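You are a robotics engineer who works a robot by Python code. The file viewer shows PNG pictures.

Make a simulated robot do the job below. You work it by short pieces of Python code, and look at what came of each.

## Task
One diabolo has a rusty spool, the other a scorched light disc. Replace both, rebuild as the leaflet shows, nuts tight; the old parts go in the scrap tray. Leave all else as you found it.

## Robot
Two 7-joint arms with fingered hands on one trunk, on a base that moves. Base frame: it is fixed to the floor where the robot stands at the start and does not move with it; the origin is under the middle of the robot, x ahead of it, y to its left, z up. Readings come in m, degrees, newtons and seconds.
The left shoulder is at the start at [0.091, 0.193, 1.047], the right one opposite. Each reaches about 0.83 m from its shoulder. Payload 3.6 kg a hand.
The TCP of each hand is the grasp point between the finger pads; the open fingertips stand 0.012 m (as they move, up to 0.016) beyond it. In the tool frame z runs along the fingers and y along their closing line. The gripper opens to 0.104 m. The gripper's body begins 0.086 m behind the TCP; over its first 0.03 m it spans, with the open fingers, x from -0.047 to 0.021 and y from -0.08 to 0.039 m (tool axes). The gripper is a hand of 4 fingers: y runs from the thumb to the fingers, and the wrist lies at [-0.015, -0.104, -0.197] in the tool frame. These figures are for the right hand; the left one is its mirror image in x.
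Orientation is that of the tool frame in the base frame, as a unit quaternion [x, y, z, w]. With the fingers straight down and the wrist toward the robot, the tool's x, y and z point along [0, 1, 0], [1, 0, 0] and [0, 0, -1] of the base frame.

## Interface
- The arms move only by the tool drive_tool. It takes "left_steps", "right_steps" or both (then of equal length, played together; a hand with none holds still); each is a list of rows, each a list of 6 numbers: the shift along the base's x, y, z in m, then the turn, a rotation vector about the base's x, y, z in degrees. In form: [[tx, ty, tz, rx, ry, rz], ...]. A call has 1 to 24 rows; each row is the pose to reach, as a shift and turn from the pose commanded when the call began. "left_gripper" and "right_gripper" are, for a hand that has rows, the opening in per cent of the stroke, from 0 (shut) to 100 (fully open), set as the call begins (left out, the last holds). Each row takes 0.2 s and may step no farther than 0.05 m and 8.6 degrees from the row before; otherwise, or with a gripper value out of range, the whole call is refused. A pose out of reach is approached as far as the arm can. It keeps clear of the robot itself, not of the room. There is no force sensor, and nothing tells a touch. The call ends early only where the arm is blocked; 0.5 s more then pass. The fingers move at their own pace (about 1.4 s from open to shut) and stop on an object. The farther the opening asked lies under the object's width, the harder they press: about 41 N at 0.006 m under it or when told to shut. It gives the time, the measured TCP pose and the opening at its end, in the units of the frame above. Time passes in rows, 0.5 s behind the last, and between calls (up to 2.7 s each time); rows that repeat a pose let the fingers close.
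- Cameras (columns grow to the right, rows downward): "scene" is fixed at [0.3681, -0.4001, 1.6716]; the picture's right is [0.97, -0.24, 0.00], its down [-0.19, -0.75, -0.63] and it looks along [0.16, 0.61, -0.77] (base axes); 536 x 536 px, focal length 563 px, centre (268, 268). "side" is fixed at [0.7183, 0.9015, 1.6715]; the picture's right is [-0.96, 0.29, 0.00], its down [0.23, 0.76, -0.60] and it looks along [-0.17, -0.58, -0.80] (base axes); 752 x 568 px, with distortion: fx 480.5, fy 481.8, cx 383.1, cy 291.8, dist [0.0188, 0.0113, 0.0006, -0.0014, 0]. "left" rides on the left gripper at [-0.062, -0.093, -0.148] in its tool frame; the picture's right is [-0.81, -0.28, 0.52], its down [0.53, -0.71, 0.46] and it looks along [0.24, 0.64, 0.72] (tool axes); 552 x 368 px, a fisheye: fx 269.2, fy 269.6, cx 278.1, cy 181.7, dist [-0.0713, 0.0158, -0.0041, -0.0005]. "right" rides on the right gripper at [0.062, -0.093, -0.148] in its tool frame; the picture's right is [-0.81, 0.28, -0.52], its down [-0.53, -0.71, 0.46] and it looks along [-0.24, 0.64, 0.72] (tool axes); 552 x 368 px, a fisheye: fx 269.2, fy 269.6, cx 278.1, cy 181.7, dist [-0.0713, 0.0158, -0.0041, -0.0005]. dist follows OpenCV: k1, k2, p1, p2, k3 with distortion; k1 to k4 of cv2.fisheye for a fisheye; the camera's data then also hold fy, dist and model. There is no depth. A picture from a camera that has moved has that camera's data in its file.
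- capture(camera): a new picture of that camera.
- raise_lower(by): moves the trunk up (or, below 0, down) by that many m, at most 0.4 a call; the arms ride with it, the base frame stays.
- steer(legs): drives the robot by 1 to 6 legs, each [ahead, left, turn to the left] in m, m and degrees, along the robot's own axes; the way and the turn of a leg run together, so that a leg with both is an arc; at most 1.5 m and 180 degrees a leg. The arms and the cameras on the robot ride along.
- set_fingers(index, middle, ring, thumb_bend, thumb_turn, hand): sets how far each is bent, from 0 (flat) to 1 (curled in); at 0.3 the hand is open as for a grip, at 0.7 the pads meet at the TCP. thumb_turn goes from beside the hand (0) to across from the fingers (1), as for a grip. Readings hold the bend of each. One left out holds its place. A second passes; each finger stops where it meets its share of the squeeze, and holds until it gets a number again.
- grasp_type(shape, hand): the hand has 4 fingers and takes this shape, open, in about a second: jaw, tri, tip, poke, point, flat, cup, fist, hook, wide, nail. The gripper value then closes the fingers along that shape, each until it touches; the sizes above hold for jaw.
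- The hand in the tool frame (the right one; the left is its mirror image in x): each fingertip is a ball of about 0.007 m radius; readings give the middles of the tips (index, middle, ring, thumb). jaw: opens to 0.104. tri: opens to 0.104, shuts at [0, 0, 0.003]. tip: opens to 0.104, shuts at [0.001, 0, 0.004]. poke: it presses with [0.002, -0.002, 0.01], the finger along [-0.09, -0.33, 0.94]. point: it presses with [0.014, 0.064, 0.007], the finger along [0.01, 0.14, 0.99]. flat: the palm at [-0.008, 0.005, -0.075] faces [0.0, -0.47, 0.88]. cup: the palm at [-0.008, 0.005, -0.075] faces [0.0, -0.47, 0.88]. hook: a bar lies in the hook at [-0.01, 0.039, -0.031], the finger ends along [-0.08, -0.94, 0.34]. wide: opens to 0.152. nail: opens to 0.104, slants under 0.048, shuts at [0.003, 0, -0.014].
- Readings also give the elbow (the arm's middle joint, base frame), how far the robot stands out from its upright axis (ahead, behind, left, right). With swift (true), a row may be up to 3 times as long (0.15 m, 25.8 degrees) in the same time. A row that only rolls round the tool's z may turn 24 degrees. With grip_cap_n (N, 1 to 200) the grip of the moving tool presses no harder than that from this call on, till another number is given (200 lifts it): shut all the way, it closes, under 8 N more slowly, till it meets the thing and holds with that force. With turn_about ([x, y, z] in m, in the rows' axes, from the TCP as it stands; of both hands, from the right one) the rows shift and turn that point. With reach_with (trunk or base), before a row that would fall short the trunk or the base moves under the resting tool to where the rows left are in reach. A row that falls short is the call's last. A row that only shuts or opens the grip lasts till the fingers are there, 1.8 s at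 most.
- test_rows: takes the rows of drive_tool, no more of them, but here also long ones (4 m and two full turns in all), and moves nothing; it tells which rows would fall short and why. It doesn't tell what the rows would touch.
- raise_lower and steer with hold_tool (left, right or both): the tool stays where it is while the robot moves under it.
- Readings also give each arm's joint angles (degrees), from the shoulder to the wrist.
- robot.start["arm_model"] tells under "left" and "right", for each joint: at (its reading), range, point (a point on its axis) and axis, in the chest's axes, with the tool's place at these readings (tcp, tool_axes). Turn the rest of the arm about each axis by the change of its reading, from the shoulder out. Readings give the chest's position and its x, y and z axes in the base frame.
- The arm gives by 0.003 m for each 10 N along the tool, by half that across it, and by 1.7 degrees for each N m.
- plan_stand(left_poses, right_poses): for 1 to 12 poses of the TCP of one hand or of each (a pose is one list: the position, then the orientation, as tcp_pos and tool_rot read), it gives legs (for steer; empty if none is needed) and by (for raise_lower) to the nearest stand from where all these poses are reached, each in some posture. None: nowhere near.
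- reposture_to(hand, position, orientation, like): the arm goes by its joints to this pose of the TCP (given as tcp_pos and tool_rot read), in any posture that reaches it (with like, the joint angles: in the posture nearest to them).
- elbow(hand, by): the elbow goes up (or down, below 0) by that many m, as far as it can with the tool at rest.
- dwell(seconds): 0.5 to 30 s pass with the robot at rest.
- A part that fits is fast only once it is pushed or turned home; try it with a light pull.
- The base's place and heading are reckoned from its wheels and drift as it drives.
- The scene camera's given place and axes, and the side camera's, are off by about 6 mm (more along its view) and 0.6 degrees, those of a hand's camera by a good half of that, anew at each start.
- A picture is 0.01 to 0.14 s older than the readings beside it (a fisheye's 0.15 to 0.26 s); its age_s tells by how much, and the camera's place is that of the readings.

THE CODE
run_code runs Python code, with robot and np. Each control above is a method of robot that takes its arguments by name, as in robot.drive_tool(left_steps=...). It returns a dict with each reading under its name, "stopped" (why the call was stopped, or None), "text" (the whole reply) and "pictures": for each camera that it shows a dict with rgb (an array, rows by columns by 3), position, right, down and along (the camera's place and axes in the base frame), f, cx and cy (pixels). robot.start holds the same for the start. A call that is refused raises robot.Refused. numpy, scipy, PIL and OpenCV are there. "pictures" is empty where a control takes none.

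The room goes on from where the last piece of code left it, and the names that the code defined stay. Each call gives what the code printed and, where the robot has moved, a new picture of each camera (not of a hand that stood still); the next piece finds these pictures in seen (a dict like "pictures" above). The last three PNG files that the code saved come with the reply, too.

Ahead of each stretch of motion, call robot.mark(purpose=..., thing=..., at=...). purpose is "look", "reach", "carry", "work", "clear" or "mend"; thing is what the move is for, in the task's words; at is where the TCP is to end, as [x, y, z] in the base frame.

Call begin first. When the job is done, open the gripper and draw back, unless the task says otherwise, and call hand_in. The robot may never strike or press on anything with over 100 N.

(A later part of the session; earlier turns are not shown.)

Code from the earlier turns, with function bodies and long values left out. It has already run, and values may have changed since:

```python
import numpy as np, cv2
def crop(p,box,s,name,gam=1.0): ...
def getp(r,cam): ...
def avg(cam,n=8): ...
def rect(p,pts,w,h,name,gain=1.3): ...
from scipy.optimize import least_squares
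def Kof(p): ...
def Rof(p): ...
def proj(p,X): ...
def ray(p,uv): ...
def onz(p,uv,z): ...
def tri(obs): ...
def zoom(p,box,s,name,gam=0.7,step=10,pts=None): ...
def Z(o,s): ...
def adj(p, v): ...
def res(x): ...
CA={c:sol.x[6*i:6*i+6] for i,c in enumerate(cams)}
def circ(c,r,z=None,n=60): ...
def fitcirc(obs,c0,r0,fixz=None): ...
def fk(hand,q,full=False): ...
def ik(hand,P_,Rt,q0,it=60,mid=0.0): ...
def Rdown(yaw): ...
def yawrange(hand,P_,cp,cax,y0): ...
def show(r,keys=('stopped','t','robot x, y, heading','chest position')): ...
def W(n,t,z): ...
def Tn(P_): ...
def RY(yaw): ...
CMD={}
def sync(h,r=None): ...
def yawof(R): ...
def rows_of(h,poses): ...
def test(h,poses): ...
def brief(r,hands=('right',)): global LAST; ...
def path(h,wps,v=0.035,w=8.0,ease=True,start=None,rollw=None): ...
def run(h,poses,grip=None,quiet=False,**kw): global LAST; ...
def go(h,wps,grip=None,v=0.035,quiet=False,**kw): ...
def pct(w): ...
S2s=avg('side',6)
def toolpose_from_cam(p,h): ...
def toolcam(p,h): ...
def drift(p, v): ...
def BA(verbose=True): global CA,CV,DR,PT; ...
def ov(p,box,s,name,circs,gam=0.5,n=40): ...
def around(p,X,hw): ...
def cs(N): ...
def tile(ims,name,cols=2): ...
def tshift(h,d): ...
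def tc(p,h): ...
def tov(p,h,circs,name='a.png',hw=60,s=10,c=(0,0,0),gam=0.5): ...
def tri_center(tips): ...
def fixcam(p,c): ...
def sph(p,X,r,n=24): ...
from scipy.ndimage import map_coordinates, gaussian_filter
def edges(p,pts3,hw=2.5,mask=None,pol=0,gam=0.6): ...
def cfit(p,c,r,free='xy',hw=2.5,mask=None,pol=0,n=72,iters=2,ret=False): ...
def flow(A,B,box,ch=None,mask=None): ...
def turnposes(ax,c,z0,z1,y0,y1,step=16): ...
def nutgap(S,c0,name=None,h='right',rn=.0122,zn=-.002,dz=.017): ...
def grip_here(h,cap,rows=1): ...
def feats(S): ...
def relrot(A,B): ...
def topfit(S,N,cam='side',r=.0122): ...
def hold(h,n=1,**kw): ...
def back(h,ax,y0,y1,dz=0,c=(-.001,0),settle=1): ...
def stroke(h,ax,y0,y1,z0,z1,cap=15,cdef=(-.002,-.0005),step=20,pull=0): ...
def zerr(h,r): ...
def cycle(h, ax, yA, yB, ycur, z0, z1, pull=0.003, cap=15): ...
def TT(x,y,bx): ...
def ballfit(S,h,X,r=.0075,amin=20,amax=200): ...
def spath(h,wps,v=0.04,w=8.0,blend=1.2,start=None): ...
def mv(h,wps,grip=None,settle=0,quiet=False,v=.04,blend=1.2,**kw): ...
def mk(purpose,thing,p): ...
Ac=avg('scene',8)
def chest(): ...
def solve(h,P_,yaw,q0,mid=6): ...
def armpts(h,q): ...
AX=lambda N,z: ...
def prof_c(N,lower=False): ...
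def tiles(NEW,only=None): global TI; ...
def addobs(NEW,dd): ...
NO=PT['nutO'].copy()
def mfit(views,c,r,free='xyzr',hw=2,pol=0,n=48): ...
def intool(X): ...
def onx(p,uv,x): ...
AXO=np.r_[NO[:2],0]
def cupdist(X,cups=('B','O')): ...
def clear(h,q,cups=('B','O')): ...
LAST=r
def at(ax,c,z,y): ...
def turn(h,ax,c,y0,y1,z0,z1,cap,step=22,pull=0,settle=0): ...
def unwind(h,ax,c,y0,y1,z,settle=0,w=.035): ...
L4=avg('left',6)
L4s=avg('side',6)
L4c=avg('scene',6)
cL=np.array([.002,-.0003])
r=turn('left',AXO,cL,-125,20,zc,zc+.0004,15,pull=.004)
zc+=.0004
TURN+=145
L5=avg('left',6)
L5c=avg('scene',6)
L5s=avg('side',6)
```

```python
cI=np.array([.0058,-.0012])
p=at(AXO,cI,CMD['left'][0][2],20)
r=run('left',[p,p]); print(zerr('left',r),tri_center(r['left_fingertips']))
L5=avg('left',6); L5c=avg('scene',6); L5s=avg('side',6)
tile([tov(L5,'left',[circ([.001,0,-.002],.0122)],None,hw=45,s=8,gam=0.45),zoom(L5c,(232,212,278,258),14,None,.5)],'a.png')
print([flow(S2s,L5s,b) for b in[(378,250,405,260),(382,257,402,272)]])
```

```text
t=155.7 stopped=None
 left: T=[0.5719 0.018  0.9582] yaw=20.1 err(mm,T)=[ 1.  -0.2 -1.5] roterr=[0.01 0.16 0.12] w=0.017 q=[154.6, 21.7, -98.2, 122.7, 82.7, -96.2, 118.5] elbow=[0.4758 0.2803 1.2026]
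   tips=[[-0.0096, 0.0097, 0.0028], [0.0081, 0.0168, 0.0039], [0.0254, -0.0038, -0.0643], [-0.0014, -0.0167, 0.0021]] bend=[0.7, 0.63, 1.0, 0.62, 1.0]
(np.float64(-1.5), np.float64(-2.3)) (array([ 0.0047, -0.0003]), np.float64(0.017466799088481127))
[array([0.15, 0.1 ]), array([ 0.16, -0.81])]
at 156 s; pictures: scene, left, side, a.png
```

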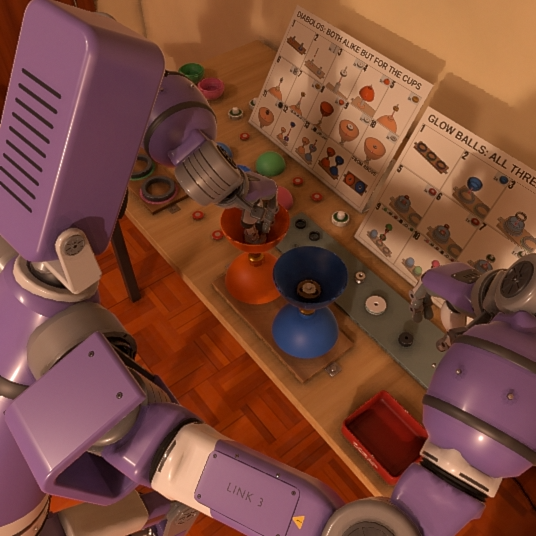

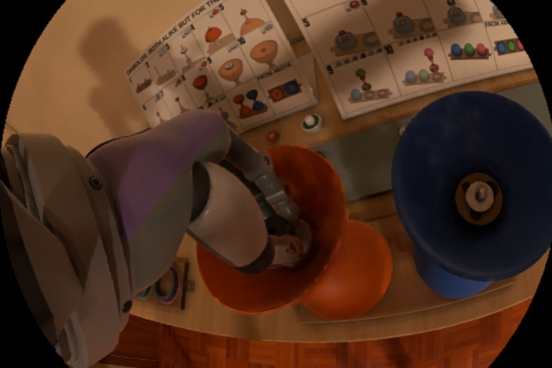

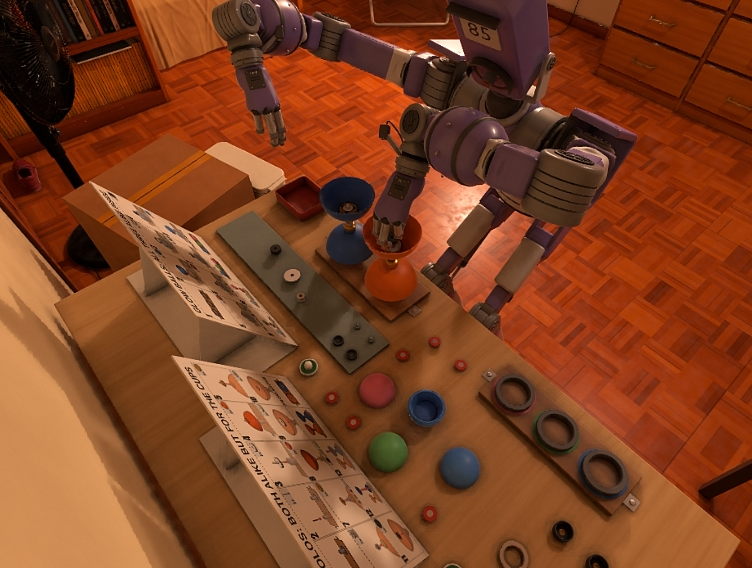

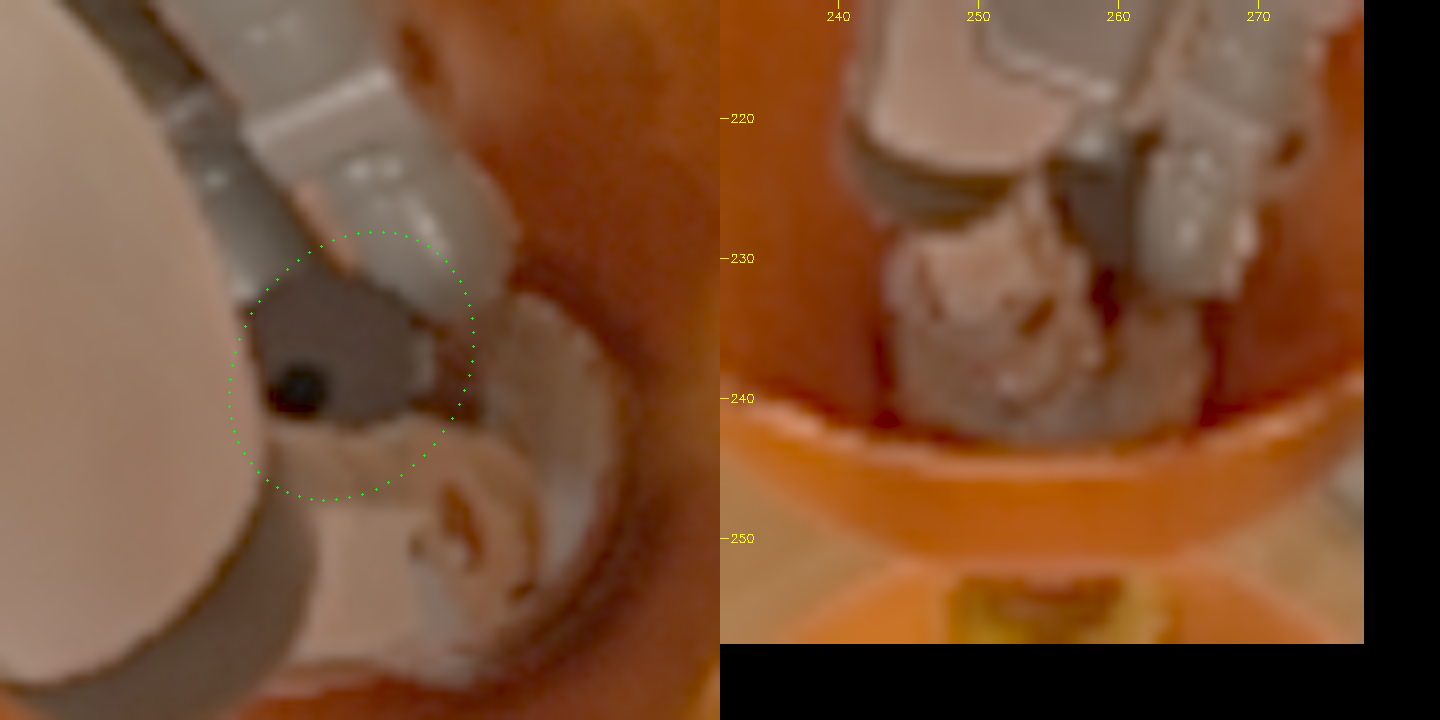

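```python
print('side lower',flow(S2s,L5s,(362,272,420,306)),flow(S2s,L5s,(362,275,380,303)),'scene lower',flow(Ac,L5c,(222,275,275,310)),'scene waist',flow(Ac,L5c,(243,252,268,270)))
tile([zoom(p,(355,225,430,310),7,None,.55) for p in(S2s,L5s)]+[zoom(p,(215,225,290,310),7,None,.55) for p in(Ac,L5c)],'a.png')
```

```text
side lower [0.11 0.08] [0.13 0.13] scene lower [-0.77 -0.97] scene waist [ 0.14 -1.75]
at 156 s; pictures: a.png
```

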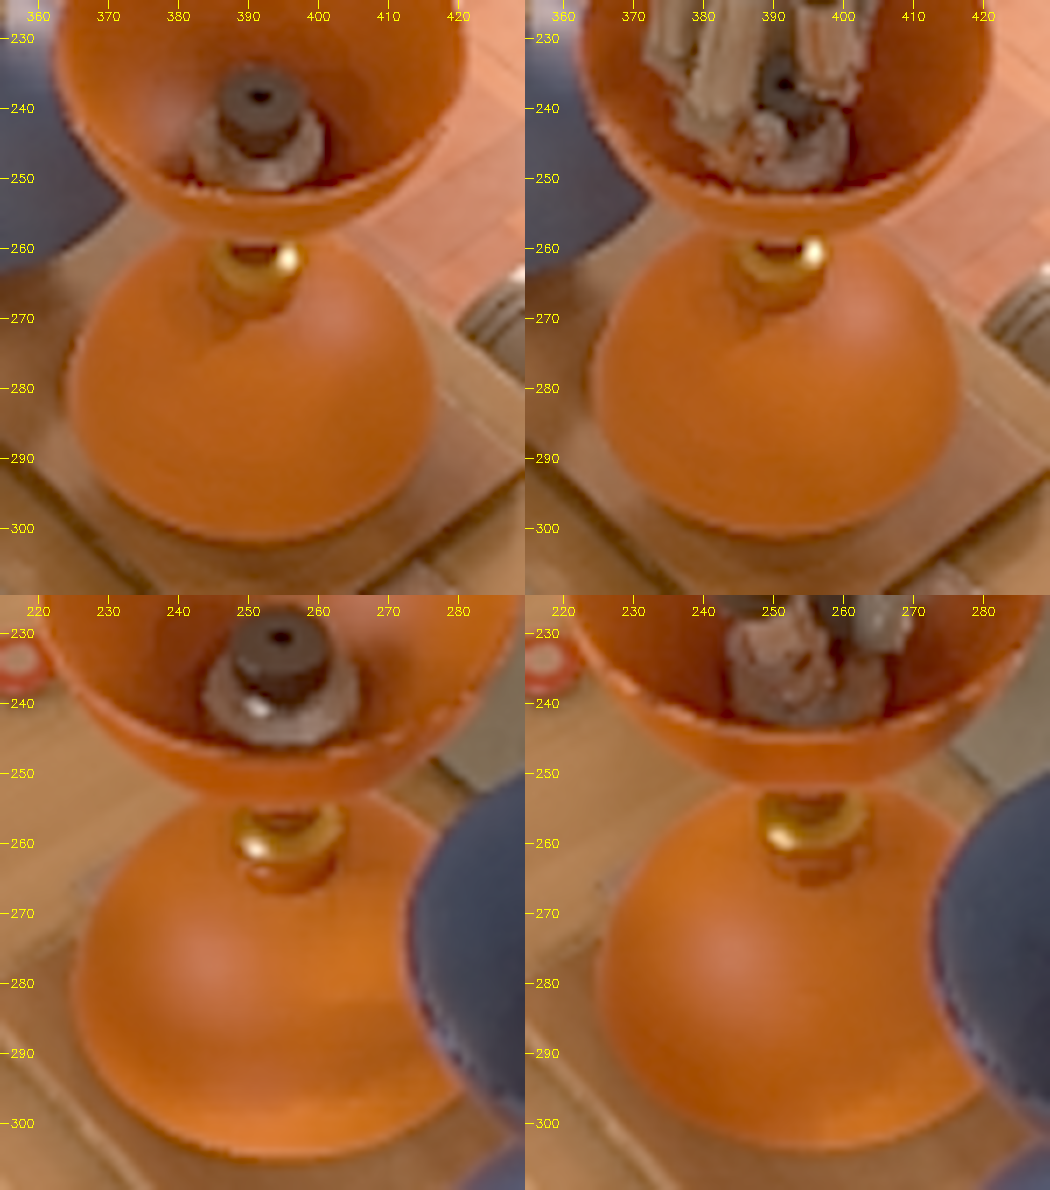

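```python
def flow(A,B,box):
    x0,y0,x1,y1=box
    g=lambda P_:gaussian_filter((P_['f32'] if 'f32' in P_ else P_['rgb'].astype(np.float32)),(0.8,0.8,0))
    a=g(A)[y0:y1,x0:x1]; b=g(B)[max(y0-12,0):y1+12,max(x0-12,0):x1+12]; oy,ox=max(y0-12,0),max(x0-12,0)
    yy,xx=np.mgrid[y0:y1,x0:x1].astype(float)
    def f(x):
        w=np.stack([map_coordinates(b[...,c],[yy+x[1]-oy,xx+x[0]-ox],order=3,mode='nearest') for c in range(3)],-1)
        return (w*x[2]-a).ravel()
    best=min(((np.abs(f([u,v,1])).mean(),u,v) for u in np.arange(-5,5.1,1) for v in np.arange(-5,5.1,1)))
    s=least_squares(f,[best[1]+.1,best[2]+.1,1],loss='soft_l1',f_scale=3,diff_step=None,x_scale=[1,1,.05])
    return np.round(s.x[:2],2)
mk('mend','nut of the orange diabolo',AX(AXO,zc))
r=run('left',[at(AXO,cI,zc-.002,20)]*2,quiet=True); print(zerr('left',r))
cL=np.array([0.,0.])
zc=.9555
unwind('left',AXO,cL,20,-125,zc,settle=1)
L5c=avg('scene',6); L5s=avg('side',6); print('scene waist',flow(Ac,L5c,(243,252,268,270)),'low',flow(Ac,L5c,(235,296,275,310)))
mk('work','nut of the orange diabolo',AX(AXO,zc))
r=turn('left',AXO,cL,-125,60,zc,zc+.0005,12,pull=.003); zc+=.0005; TURN+=185
L5=avg('left',6); L5c=avg('scene',6); print('scene waist',flow(Ac,L5c,(243,252,268,270)),'low',flow(Ac,L5c,(235,296,275,310)))
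tile([tov(L5,'left',[circ([.001,0,-.002],.0122)],None,hw=45,s=8,gam=0.45),zoom(L5c,(215,215,290,310),7,None,.5)],'a.png')
```

```text
(np.float64(0.8), np.float64(0.1))
scene waist [0.09 0.08] low [1.18 0.05]
turn -125 60 [ 0.0003 -0.0004] 0.0178 0.0186 [154.2, 11.2, -100.5, 108.7, 98.8, -110.2, 151.1] (np.float64(-0.2), np.float64(-0.3))
scene waist [0.09 0.09] low [ 0.76 -0.03]
at 163 s; pictures: scene, left, side, a.png
```

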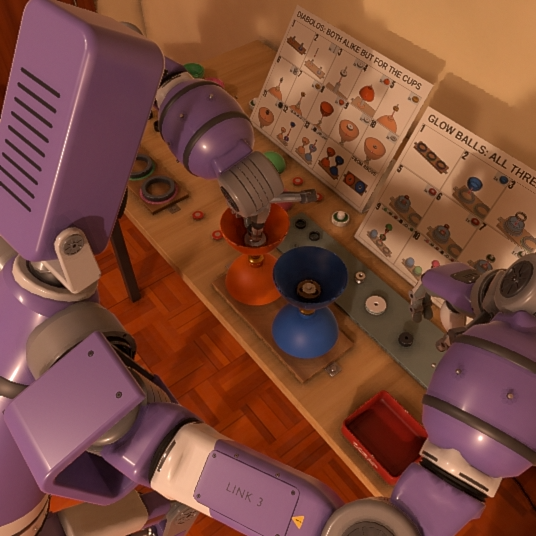

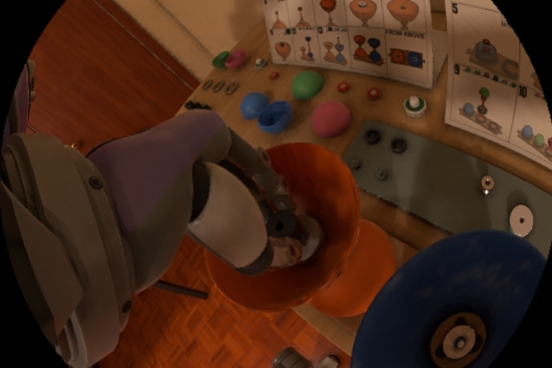

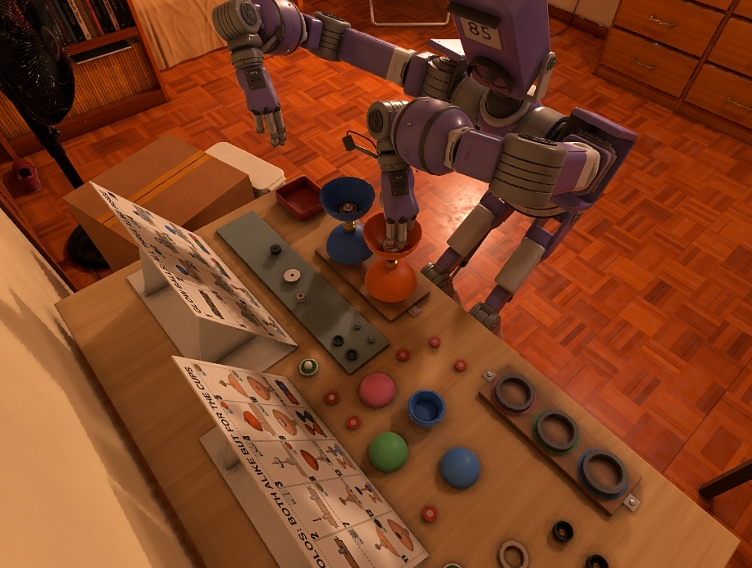

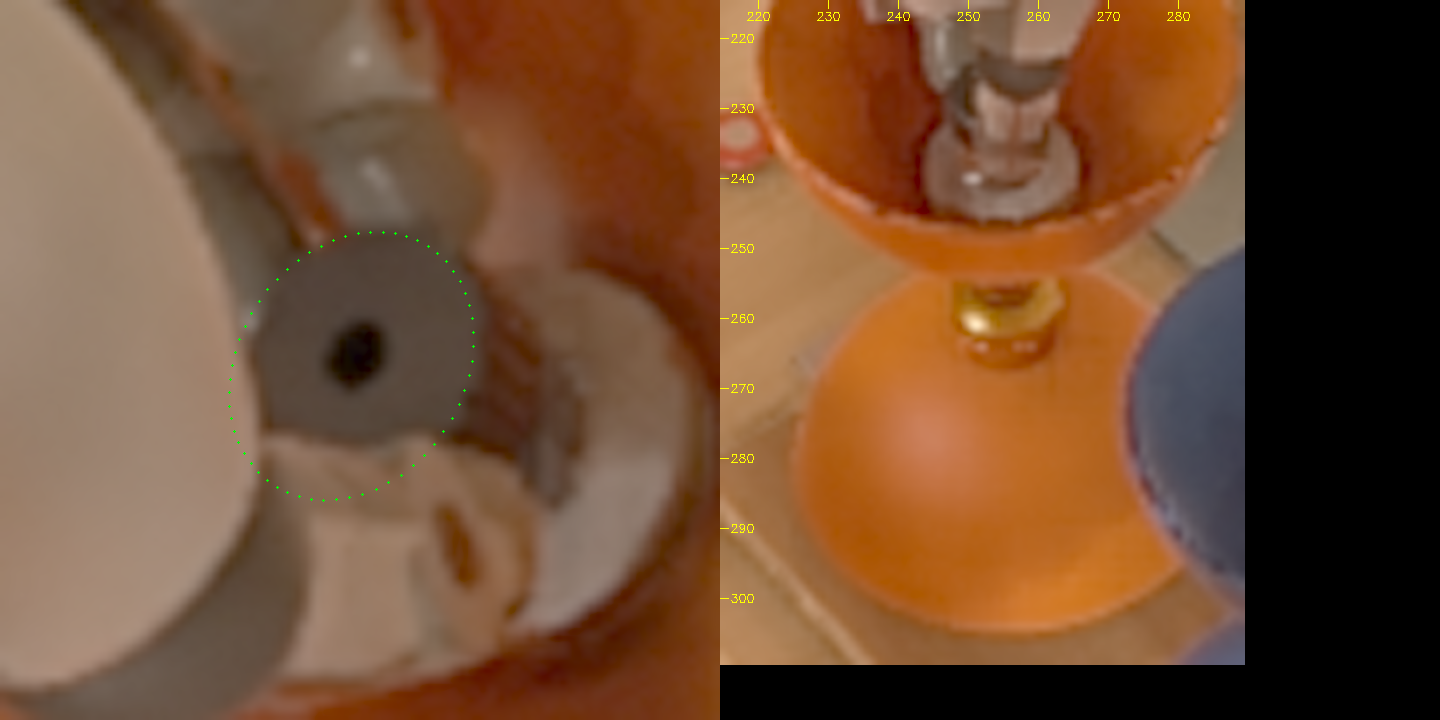

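```python
def simclear(h,poses,cups=('B','O')):
    q=np.array(LAST[h+'_joint angles'],float); cp,ca=chest(); worst={}
    for p,R in poses:
        q,e=ik(h,ca.T@(p-cp),ca.T@R,q,it=20,mid=1.5); c=clear(h,q,cups)
        for k in('fore','up','cam','hand'): worst[k]=min(worst.get(k,9),float(c[k]))
    return worst,np.round(q),c['elb']
NSO=W(.73,.005,.802)
wps=[(AX(AXO,.975),58,.012),(AX(AXO,1.012),35,.025),(W(.68,.02,1.02),-55),(W(.73,.005,.94),-85),(NSO+[0,0,.012],-85,.035),(NSO,-85,.008)]
ps=spath('left',wps); print(len(ps),simclear('left',ps),test('left',ps[:24]).split('\n')[0])
```

```text
26 ({'fore': 0.044, 'up': 0.152, 'cam': 0.034, 'hand': 0.05}, array([108.,  22., -71.,  67.,  97., -69., -47.]), array([0.5 , 0.28, 0.98])) every row is in reach
at 163 s; pictures: scene, side
```

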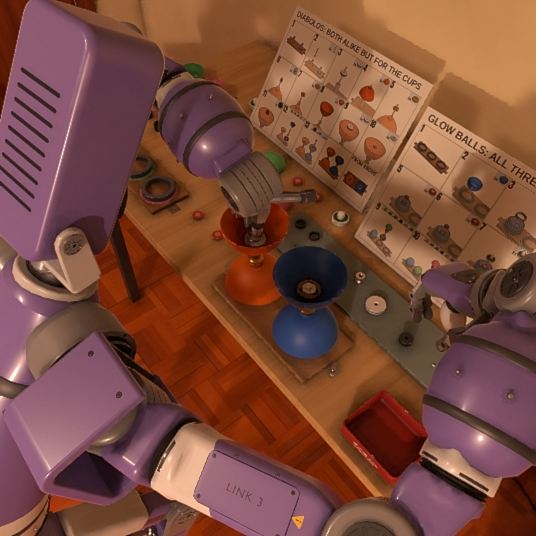

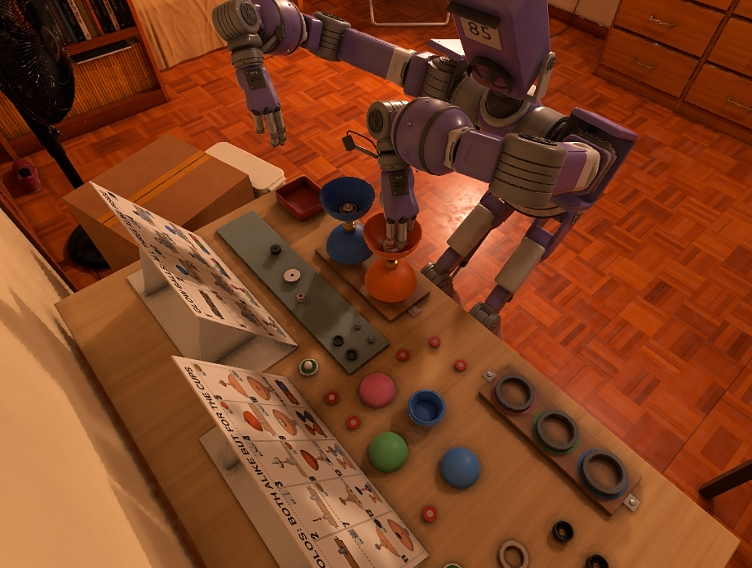

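```python
NSO=W(.73,.005,.801)
mk('carry','nut of the orange diabolo',NSO)
r=mv('left',wps[:4]+[(NSO+[0,0,.05],-85,.035)],quiet=True); c=clear('left',r['left_joint angles']); print(c)
if min(c['fore'],c['cam'])>.02:
    r=mv('left',[(NSO+[0,0,.012],-85,.025),(NSO,-85,.008)],settle=1); print(zerr('left',r),clear('left',r['left_joint angles']))
L6=avg('left',6); _=tov(L6,'left',[circ([.001,0,-.002],.0122)],'a.png',hw=45,s=8,gam=0.5)
```

```text
{'fore': np.float64(0.065), 'up': np.float64(0.165), 'cam': np.float64(0.04), 'hand': np.float64(0.078), 'elb': array([0.51, 0.29, 1.03])}
t=169.7 stopped=None
 left: T=[0.73   0.0062 0.8021] yaw=-84.8 err(mm,T)=[0.  1.2 1.1] roterr=[ 0.17 -0.38  0.2 ] w=0.018 q=[114.0, 23.0, -81.1, 67.3, 104.9, -63.2, -47.3] elbow=[0.5085 0.2883 1.0042]
   tips=[[-0.0078, 0.0145, 0.0039], [0.0095, 0.0151, 0.0031], [0.0251, -0.0041, -0.0654], [0.0008, -0.0183, 0.0032]] bend=[0.64, 0.65, 1.0, 0.62, 1.0]
(np.float64(1.1), np.float64(0.9)) {'fore': np.float64(0.047), 'up': np.float64(0.159), 'cam': np.float64(0.037), 'hand': np.float64(0.075), 'elb': array([0.51, 0.29, 1.  ])}
at 170 s; pictures: scene, left, side, a.png
```

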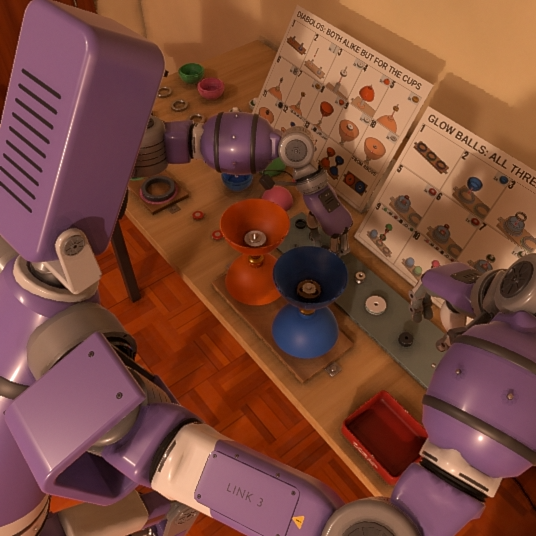

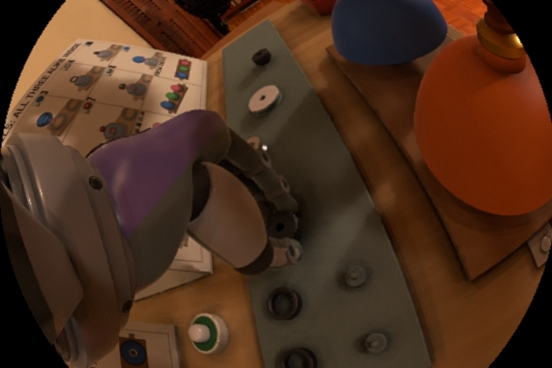

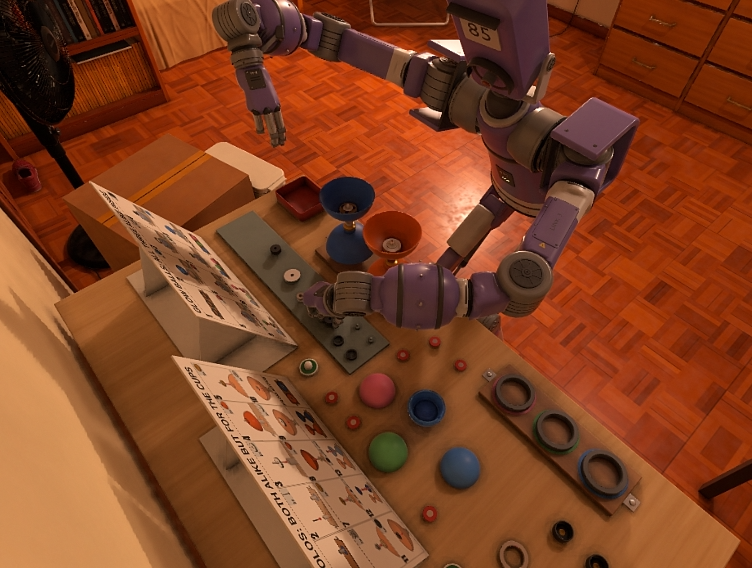

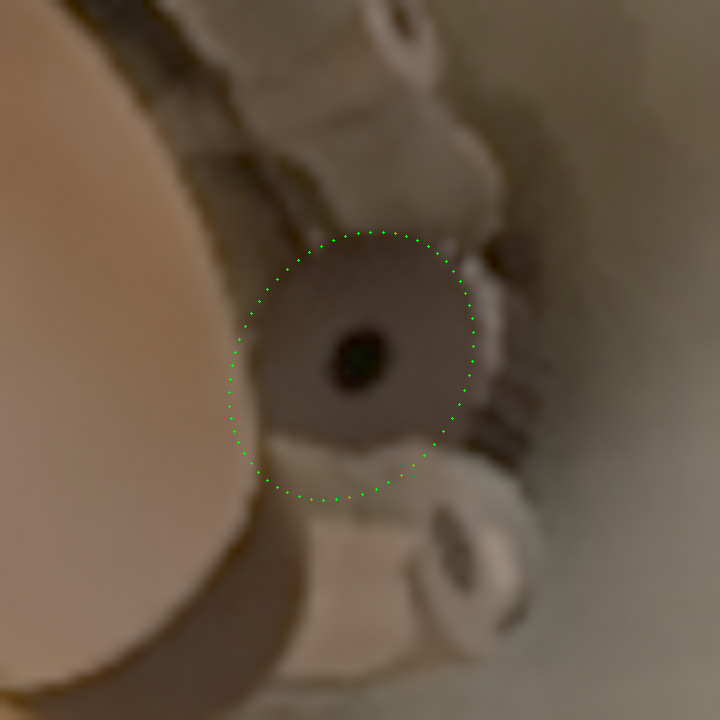

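```python
mk('clear','nut of the orange diabolo',NSO+[0,0,.04])
r=run('left',[CMD['left']],grip=pct(.035),quiet=True)
L7=avg('left',6); NUTO_pick=dict(p=NSO.copy(),yaw=-85,img=L7)
r=mv('left',[(NSO+[0,0,.06],-85,.025)],settle=1,quiet=True)
L8=avg('left',8)
def stack(N): return [circ(AX(N,z),rr,n=40) for z,rr in[(.8705,.0125),(.8785,.0125),(.8865,.0125),(.8865,.01),(.9025,.01),(.9025,.0125),(.9105,.0125)]]
q=adj(L8,CA['left']); q2=adj(L7,CA['left'])
tile([ov(q,around(q,AX(NO,.89),45),8,None,stack(NO),.5),zoom(q,around(q,AX(NO,.89),45),8,None,.5),zoom(q2,around(q2,AX(NO,.88),45),8,None,.5),tov(L7,'left',[circ([.001,0,-.002],.0122)],None,hw=45,s=8,gam=0.5)],'a.png')
```

```text
at 172 s; pictures: scene, left, side, a.png
```

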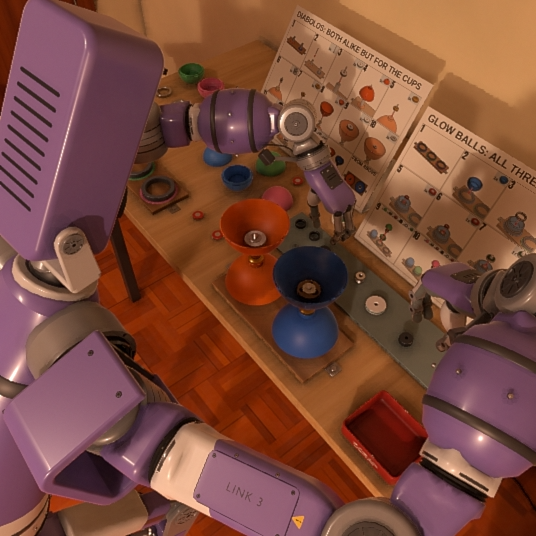

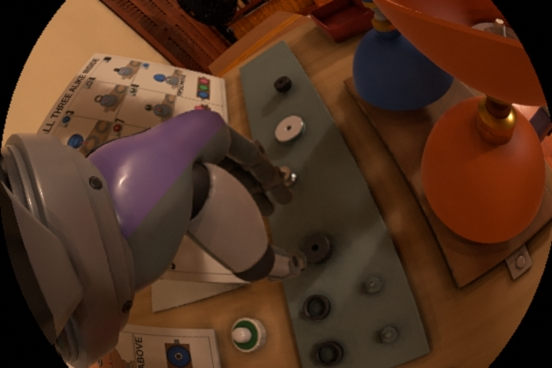

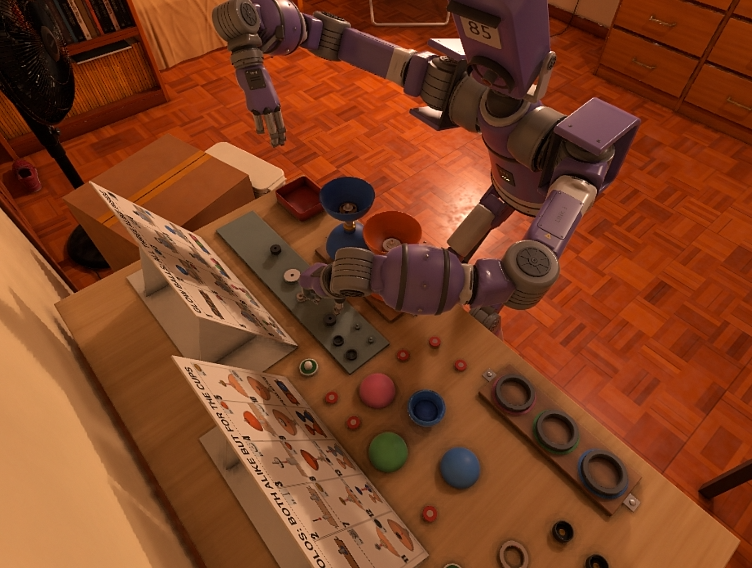

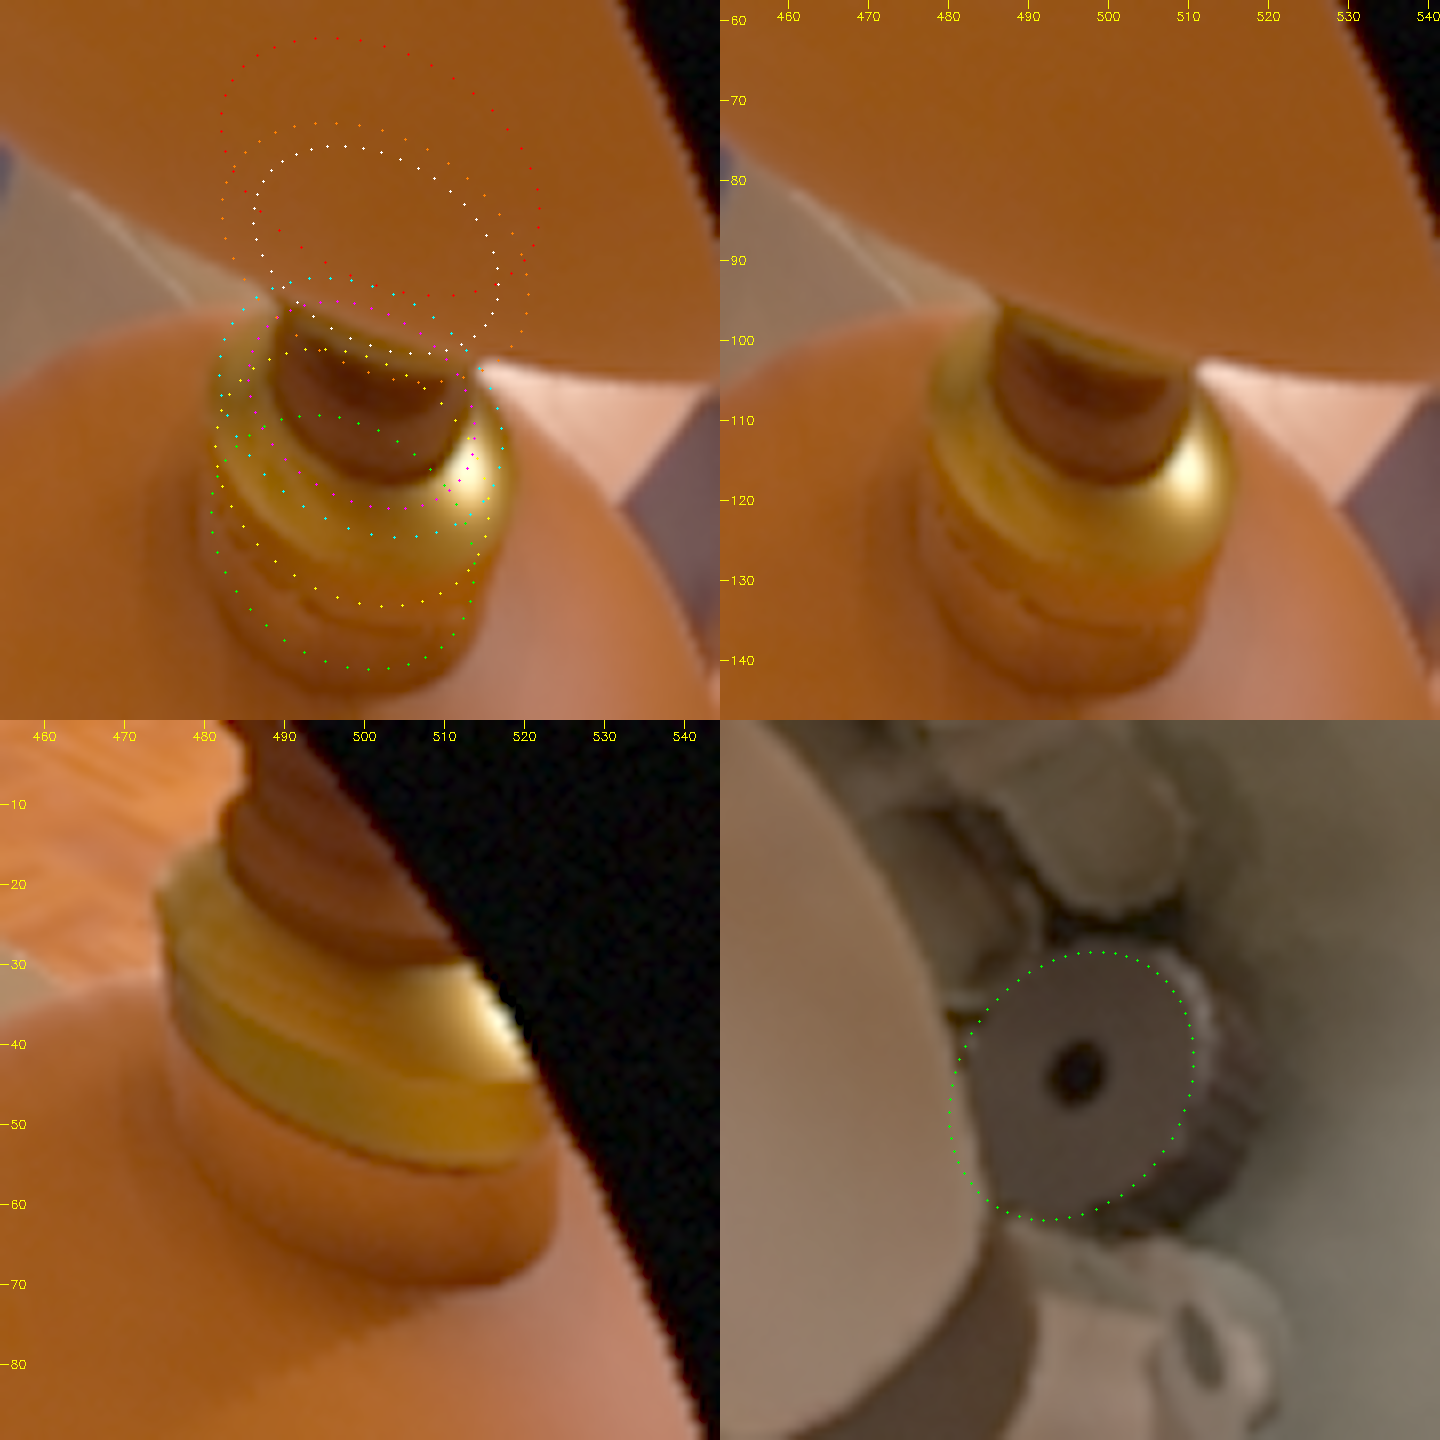

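```python
YC=-40; cC=np.array([.005,0])
PC=at(AXO,cC,.966,YC)[0]
mk('reach','upper cup of the orange diabolo',PC)
wps=[(W(.725,.005,.96),-85),(W(.68,.01,1.025),-70),(np.r_[PC[:2],1.02],YC)]
print(simclear('left',spath('left',wps)))
r=mv('left',wps,quiet=True)
r=robot.grasp_type(shape='wide',hand='left'); brief(r,('left',))
r=mv('left',[(np.r_[PC[:2],.99],YC,.015)],grip=.138/.152*100,settle=1)
L9=avg('left',8); L9s=avg('side',6); L9c=avg('scene',6)
tips=np.array(r['left_fingertips']); q=tc(L9,'left')
tile([ov(q,(170,120,390,368),3,None,[circ([.005,0,.016],.06)]+[sph(q,t_,.007) for t_ in tips],.6),zoom(L9c,(195,140,325,280),5,None,.6)],'a.png')
```

```text
({'fore': 0.076, 'up': 0.167, 'cam': 0.052, 'hand': 0.078}, array([140.,  40., -73., 123.,  87., -80.,  47.]), array([0.46, 0.37, 1.13]))
t=175.8 stopped=None
 left: T=[0.5662 0.0195 1.018 ] yaw=-39.8 err(mm,T)=[ 1.6  0.1 -2. ] roterr=[-0.11 -0.03  0.19] w=0.1494 q=[149.1, 41.4, -84.3, 122.8, 90.7, -71.5, 47.2] elbow=[0.4421 0.3749 1.1635]
   tips=[[-0.007, 0.0821, -0.0136], [0.011, 0.0813, -0.0116], [0.0278, 0.0787, -0.0141], [0.0016, -0.0831, -0.0146]] bend=[0.15, 0.17, 0.17, 0.0, 1.0]
t=177.3 stopped=None
 left: T=[0.5666 0.0201 0.9892] yaw=-39.8 err(mm,T)=[ 2.   0.7 -0.8] roterr=[-0.11 -0.03  0.19] w=0.1373 q=[146.0, 42.4, -86.0, 125.9, 86.0, -69.7, 49.4] elbow=[0.4455 0.3805 1.1471]
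   tips=[[-0.0059, 0.0754, -0.0066], [0.0109, 0.0758, -0.007], [0.0284, 0.076, -0.0109], [0.0003, -0.0749, -0.0075]] bend=[0.21, 0.21, 0.18, 0.0, 1.0]
at 177 s; pictures: scene, left, side, a.png
```

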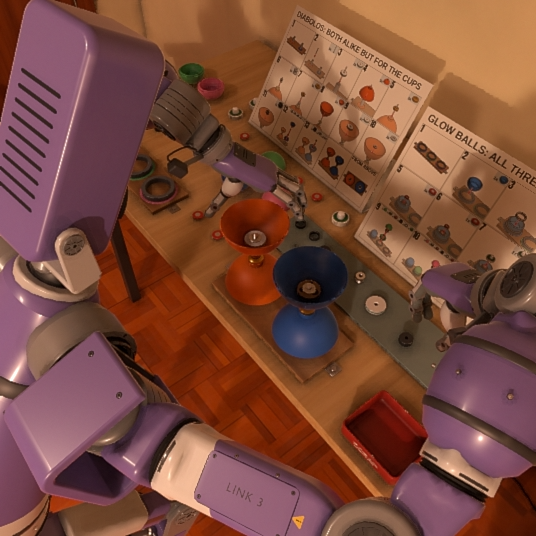

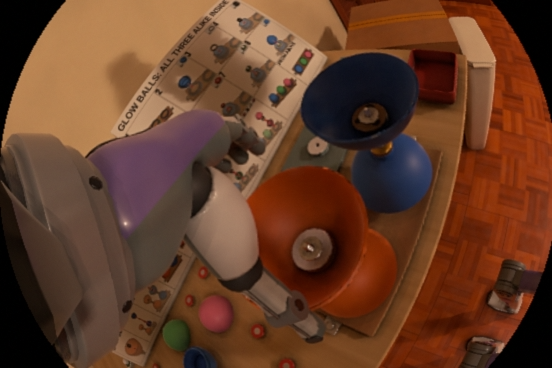

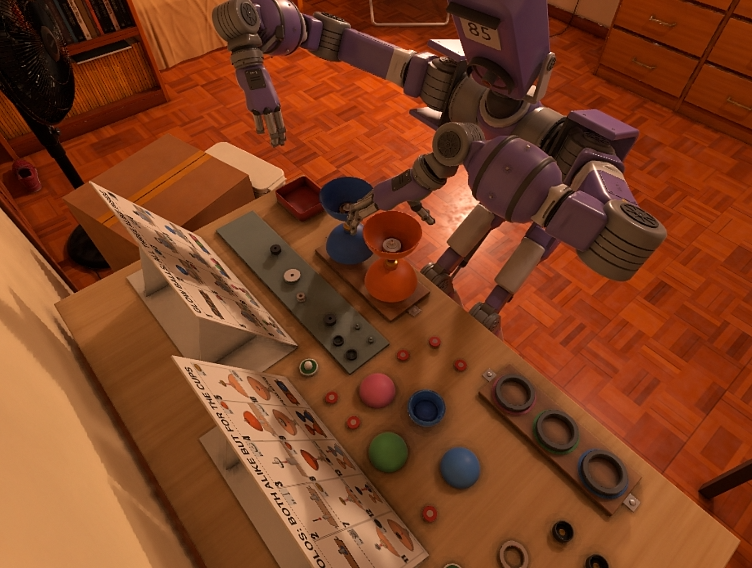

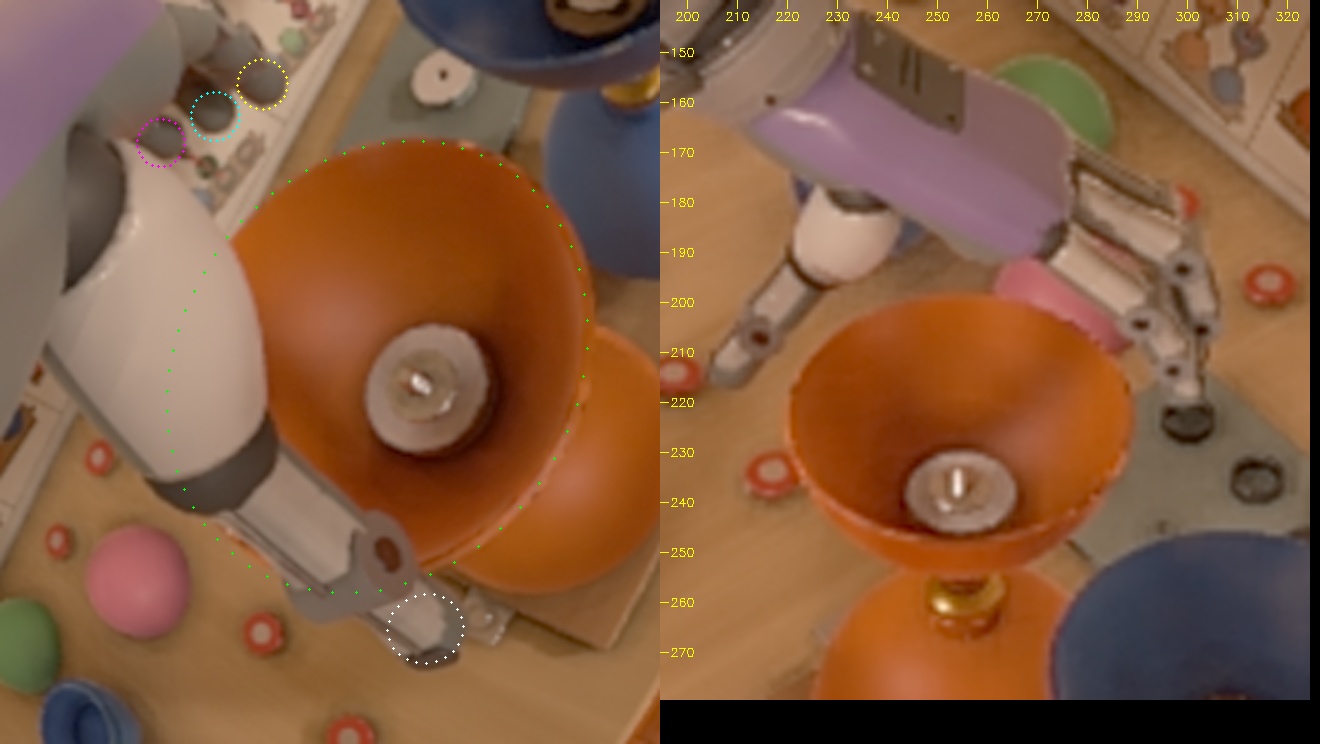

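```python
PC[2]=.9665
r=mv('left',[(PC,YC,.012)],settle=1,quiet=True)
CR0=avg('left',12); CR0s=avg('side',10); CR0c=avg('scene',10)
r=run('left',[CMD['left']]*2,grip=0,grip_cap_n=10)
CR1=avg('left',10); CR1c=avg('scene',8); CR1s=avg('side',8)
print('washer',flow(CR0,CR1,(275,220,325,270)),'leaflet',flow(CR0,CR1,(215,20,280,70)),'scene cup',flow(CR0c,CR1c,(240,228,270,256)),'waist',flow(CR0c,CR1c,(243,254,268,270)))
tile([zoom(S,(200,120,390,368),3,None,.6,step=0) for S in(CR0,CR1)]+[zoom(CR1c,(195,160,325,280),5,None,.6),zoom(CR1s,(335,180,445,280),6,None,.6)],'a.png')
```

```text
t=180.1 stopped=None
 left: T=[0.5645 0.0185 0.9674] yaw=-39.9 err(mm,T)=[-0.  -0.9  0.9] roterr=[-0.31 -0.19  0.13] w=0.1112 q=[143.4, 42.6, -87.4, 128.2, 81.7, -68.4, 51.6] elbow=[0.4492 0.3844 1.1357]
   tips=[[-0.0063, 0.0601, 0.0017], [0.0105, 0.0568, 0.0033], [0.0271, 0.0547, 0.0006], [-0.0003, -0.0679, -0.0033]] bend=[0.29, 0.31, 0.33, 0.03, 0.98]
washer [-6.9   6.69] leaflet [-0.2   0.64] scene cup [-1.68 -2.7 ] waist [-0.64 -1.01]
at 181 s; pictures: scene, left, side, a.png
```

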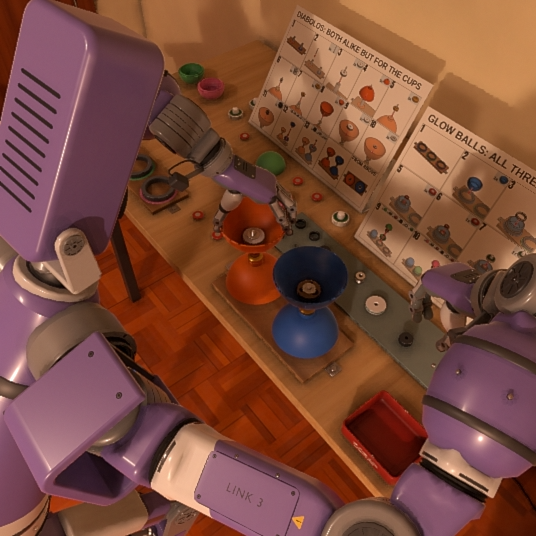

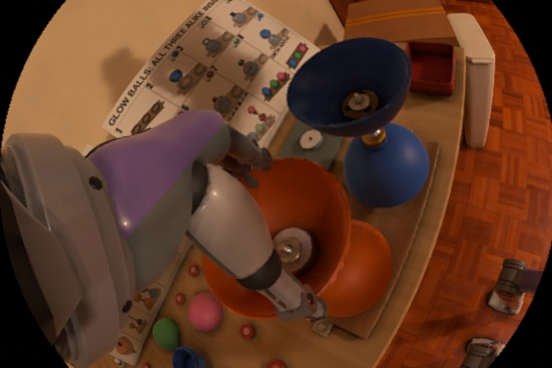

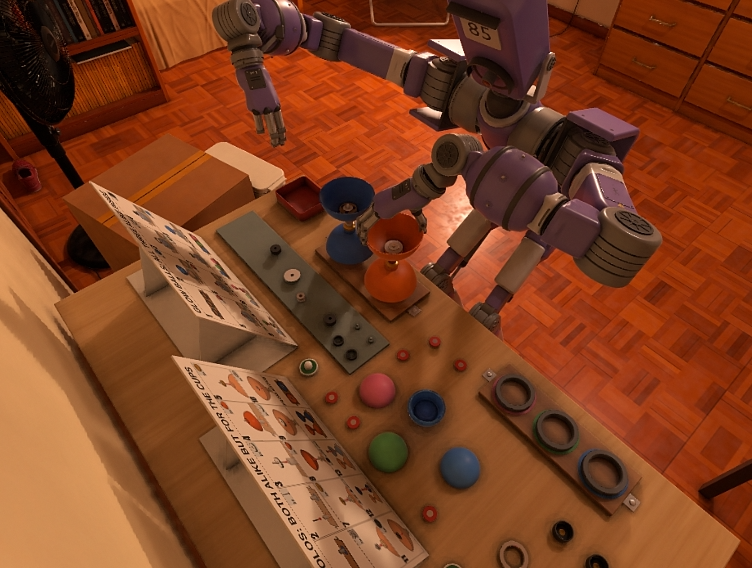

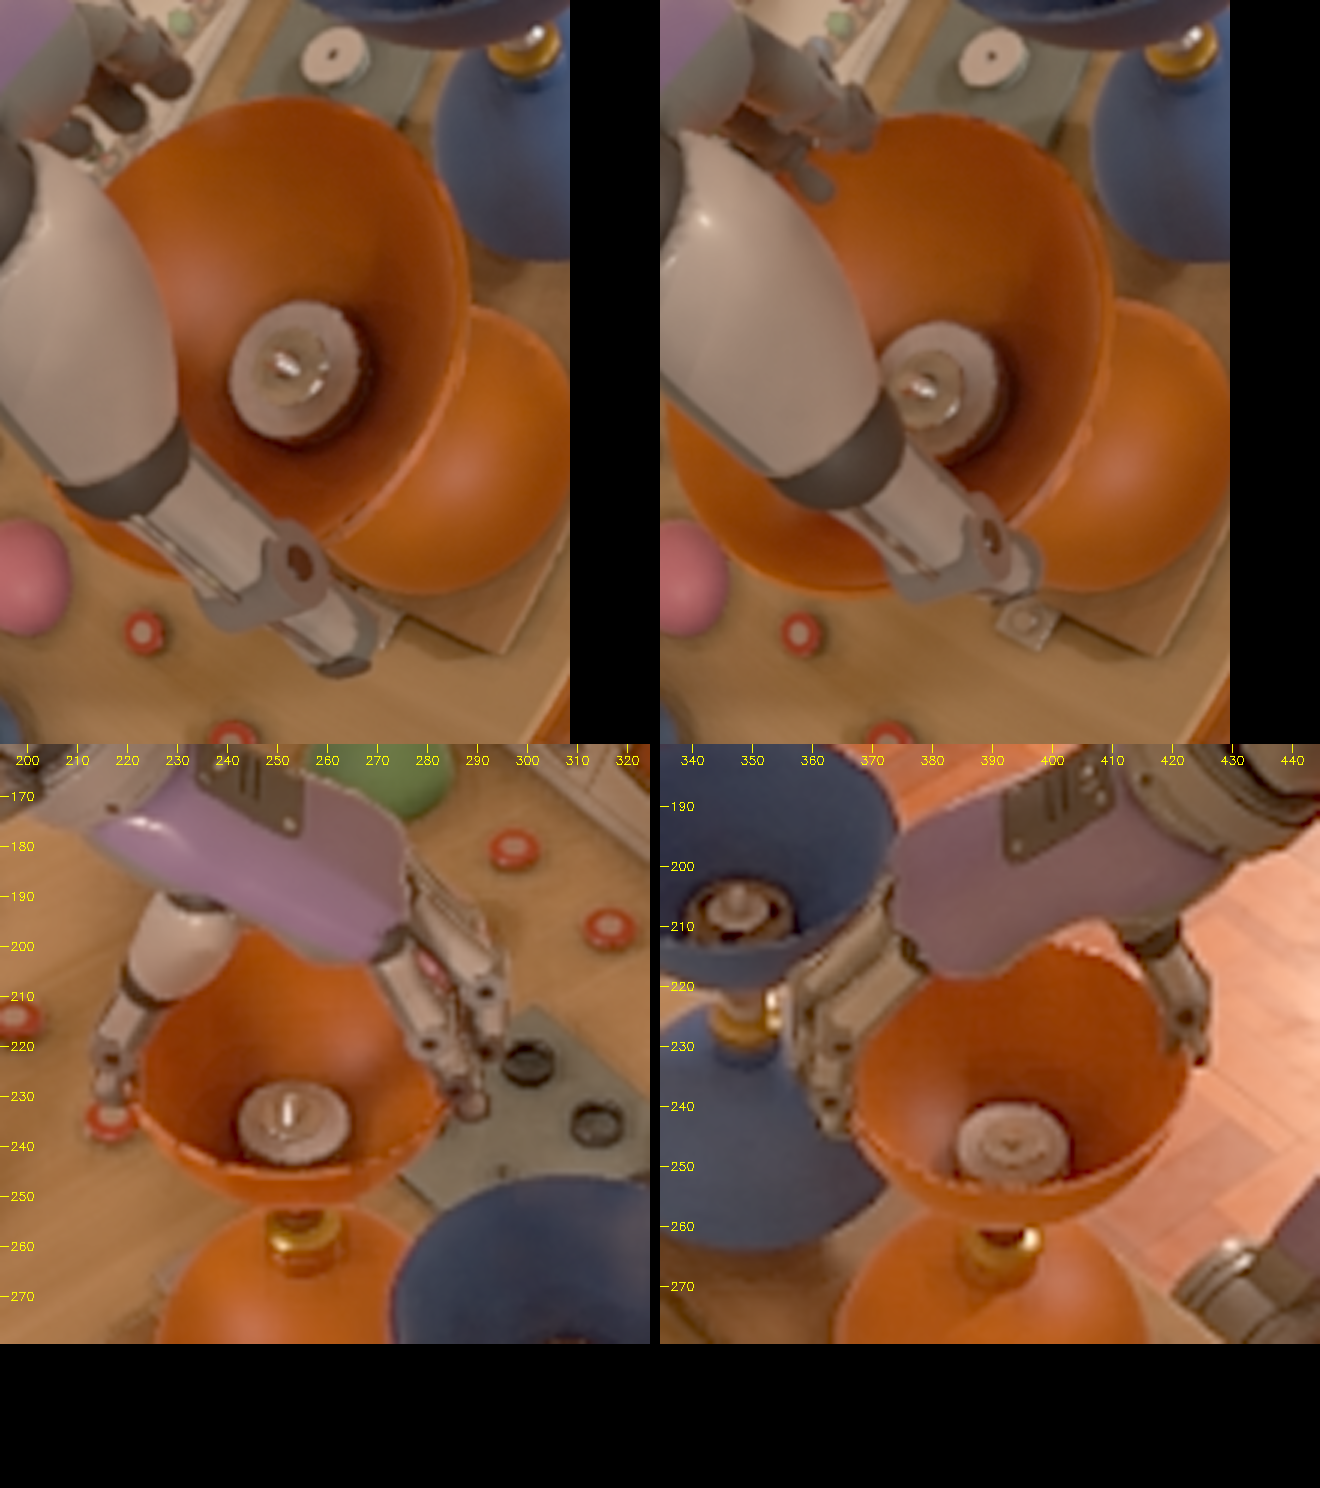

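```python
q=tc(CR1,'left'); tips=np.array(LAST['left_fingertips'])
tile([ov(q,(210,125,300,205),8,None,[sph(q,t_,.007) for t_ in tips],.6),zoom(CR1c,(262,195,307,245),14,None,.6),zoom(CR1s,(345,210,390,255),14,None,.6),zoom(CR1c,(203,200,248,245),14,None,.6)],'a.png')
```

```text
at 181 s; pictures: a.png
```

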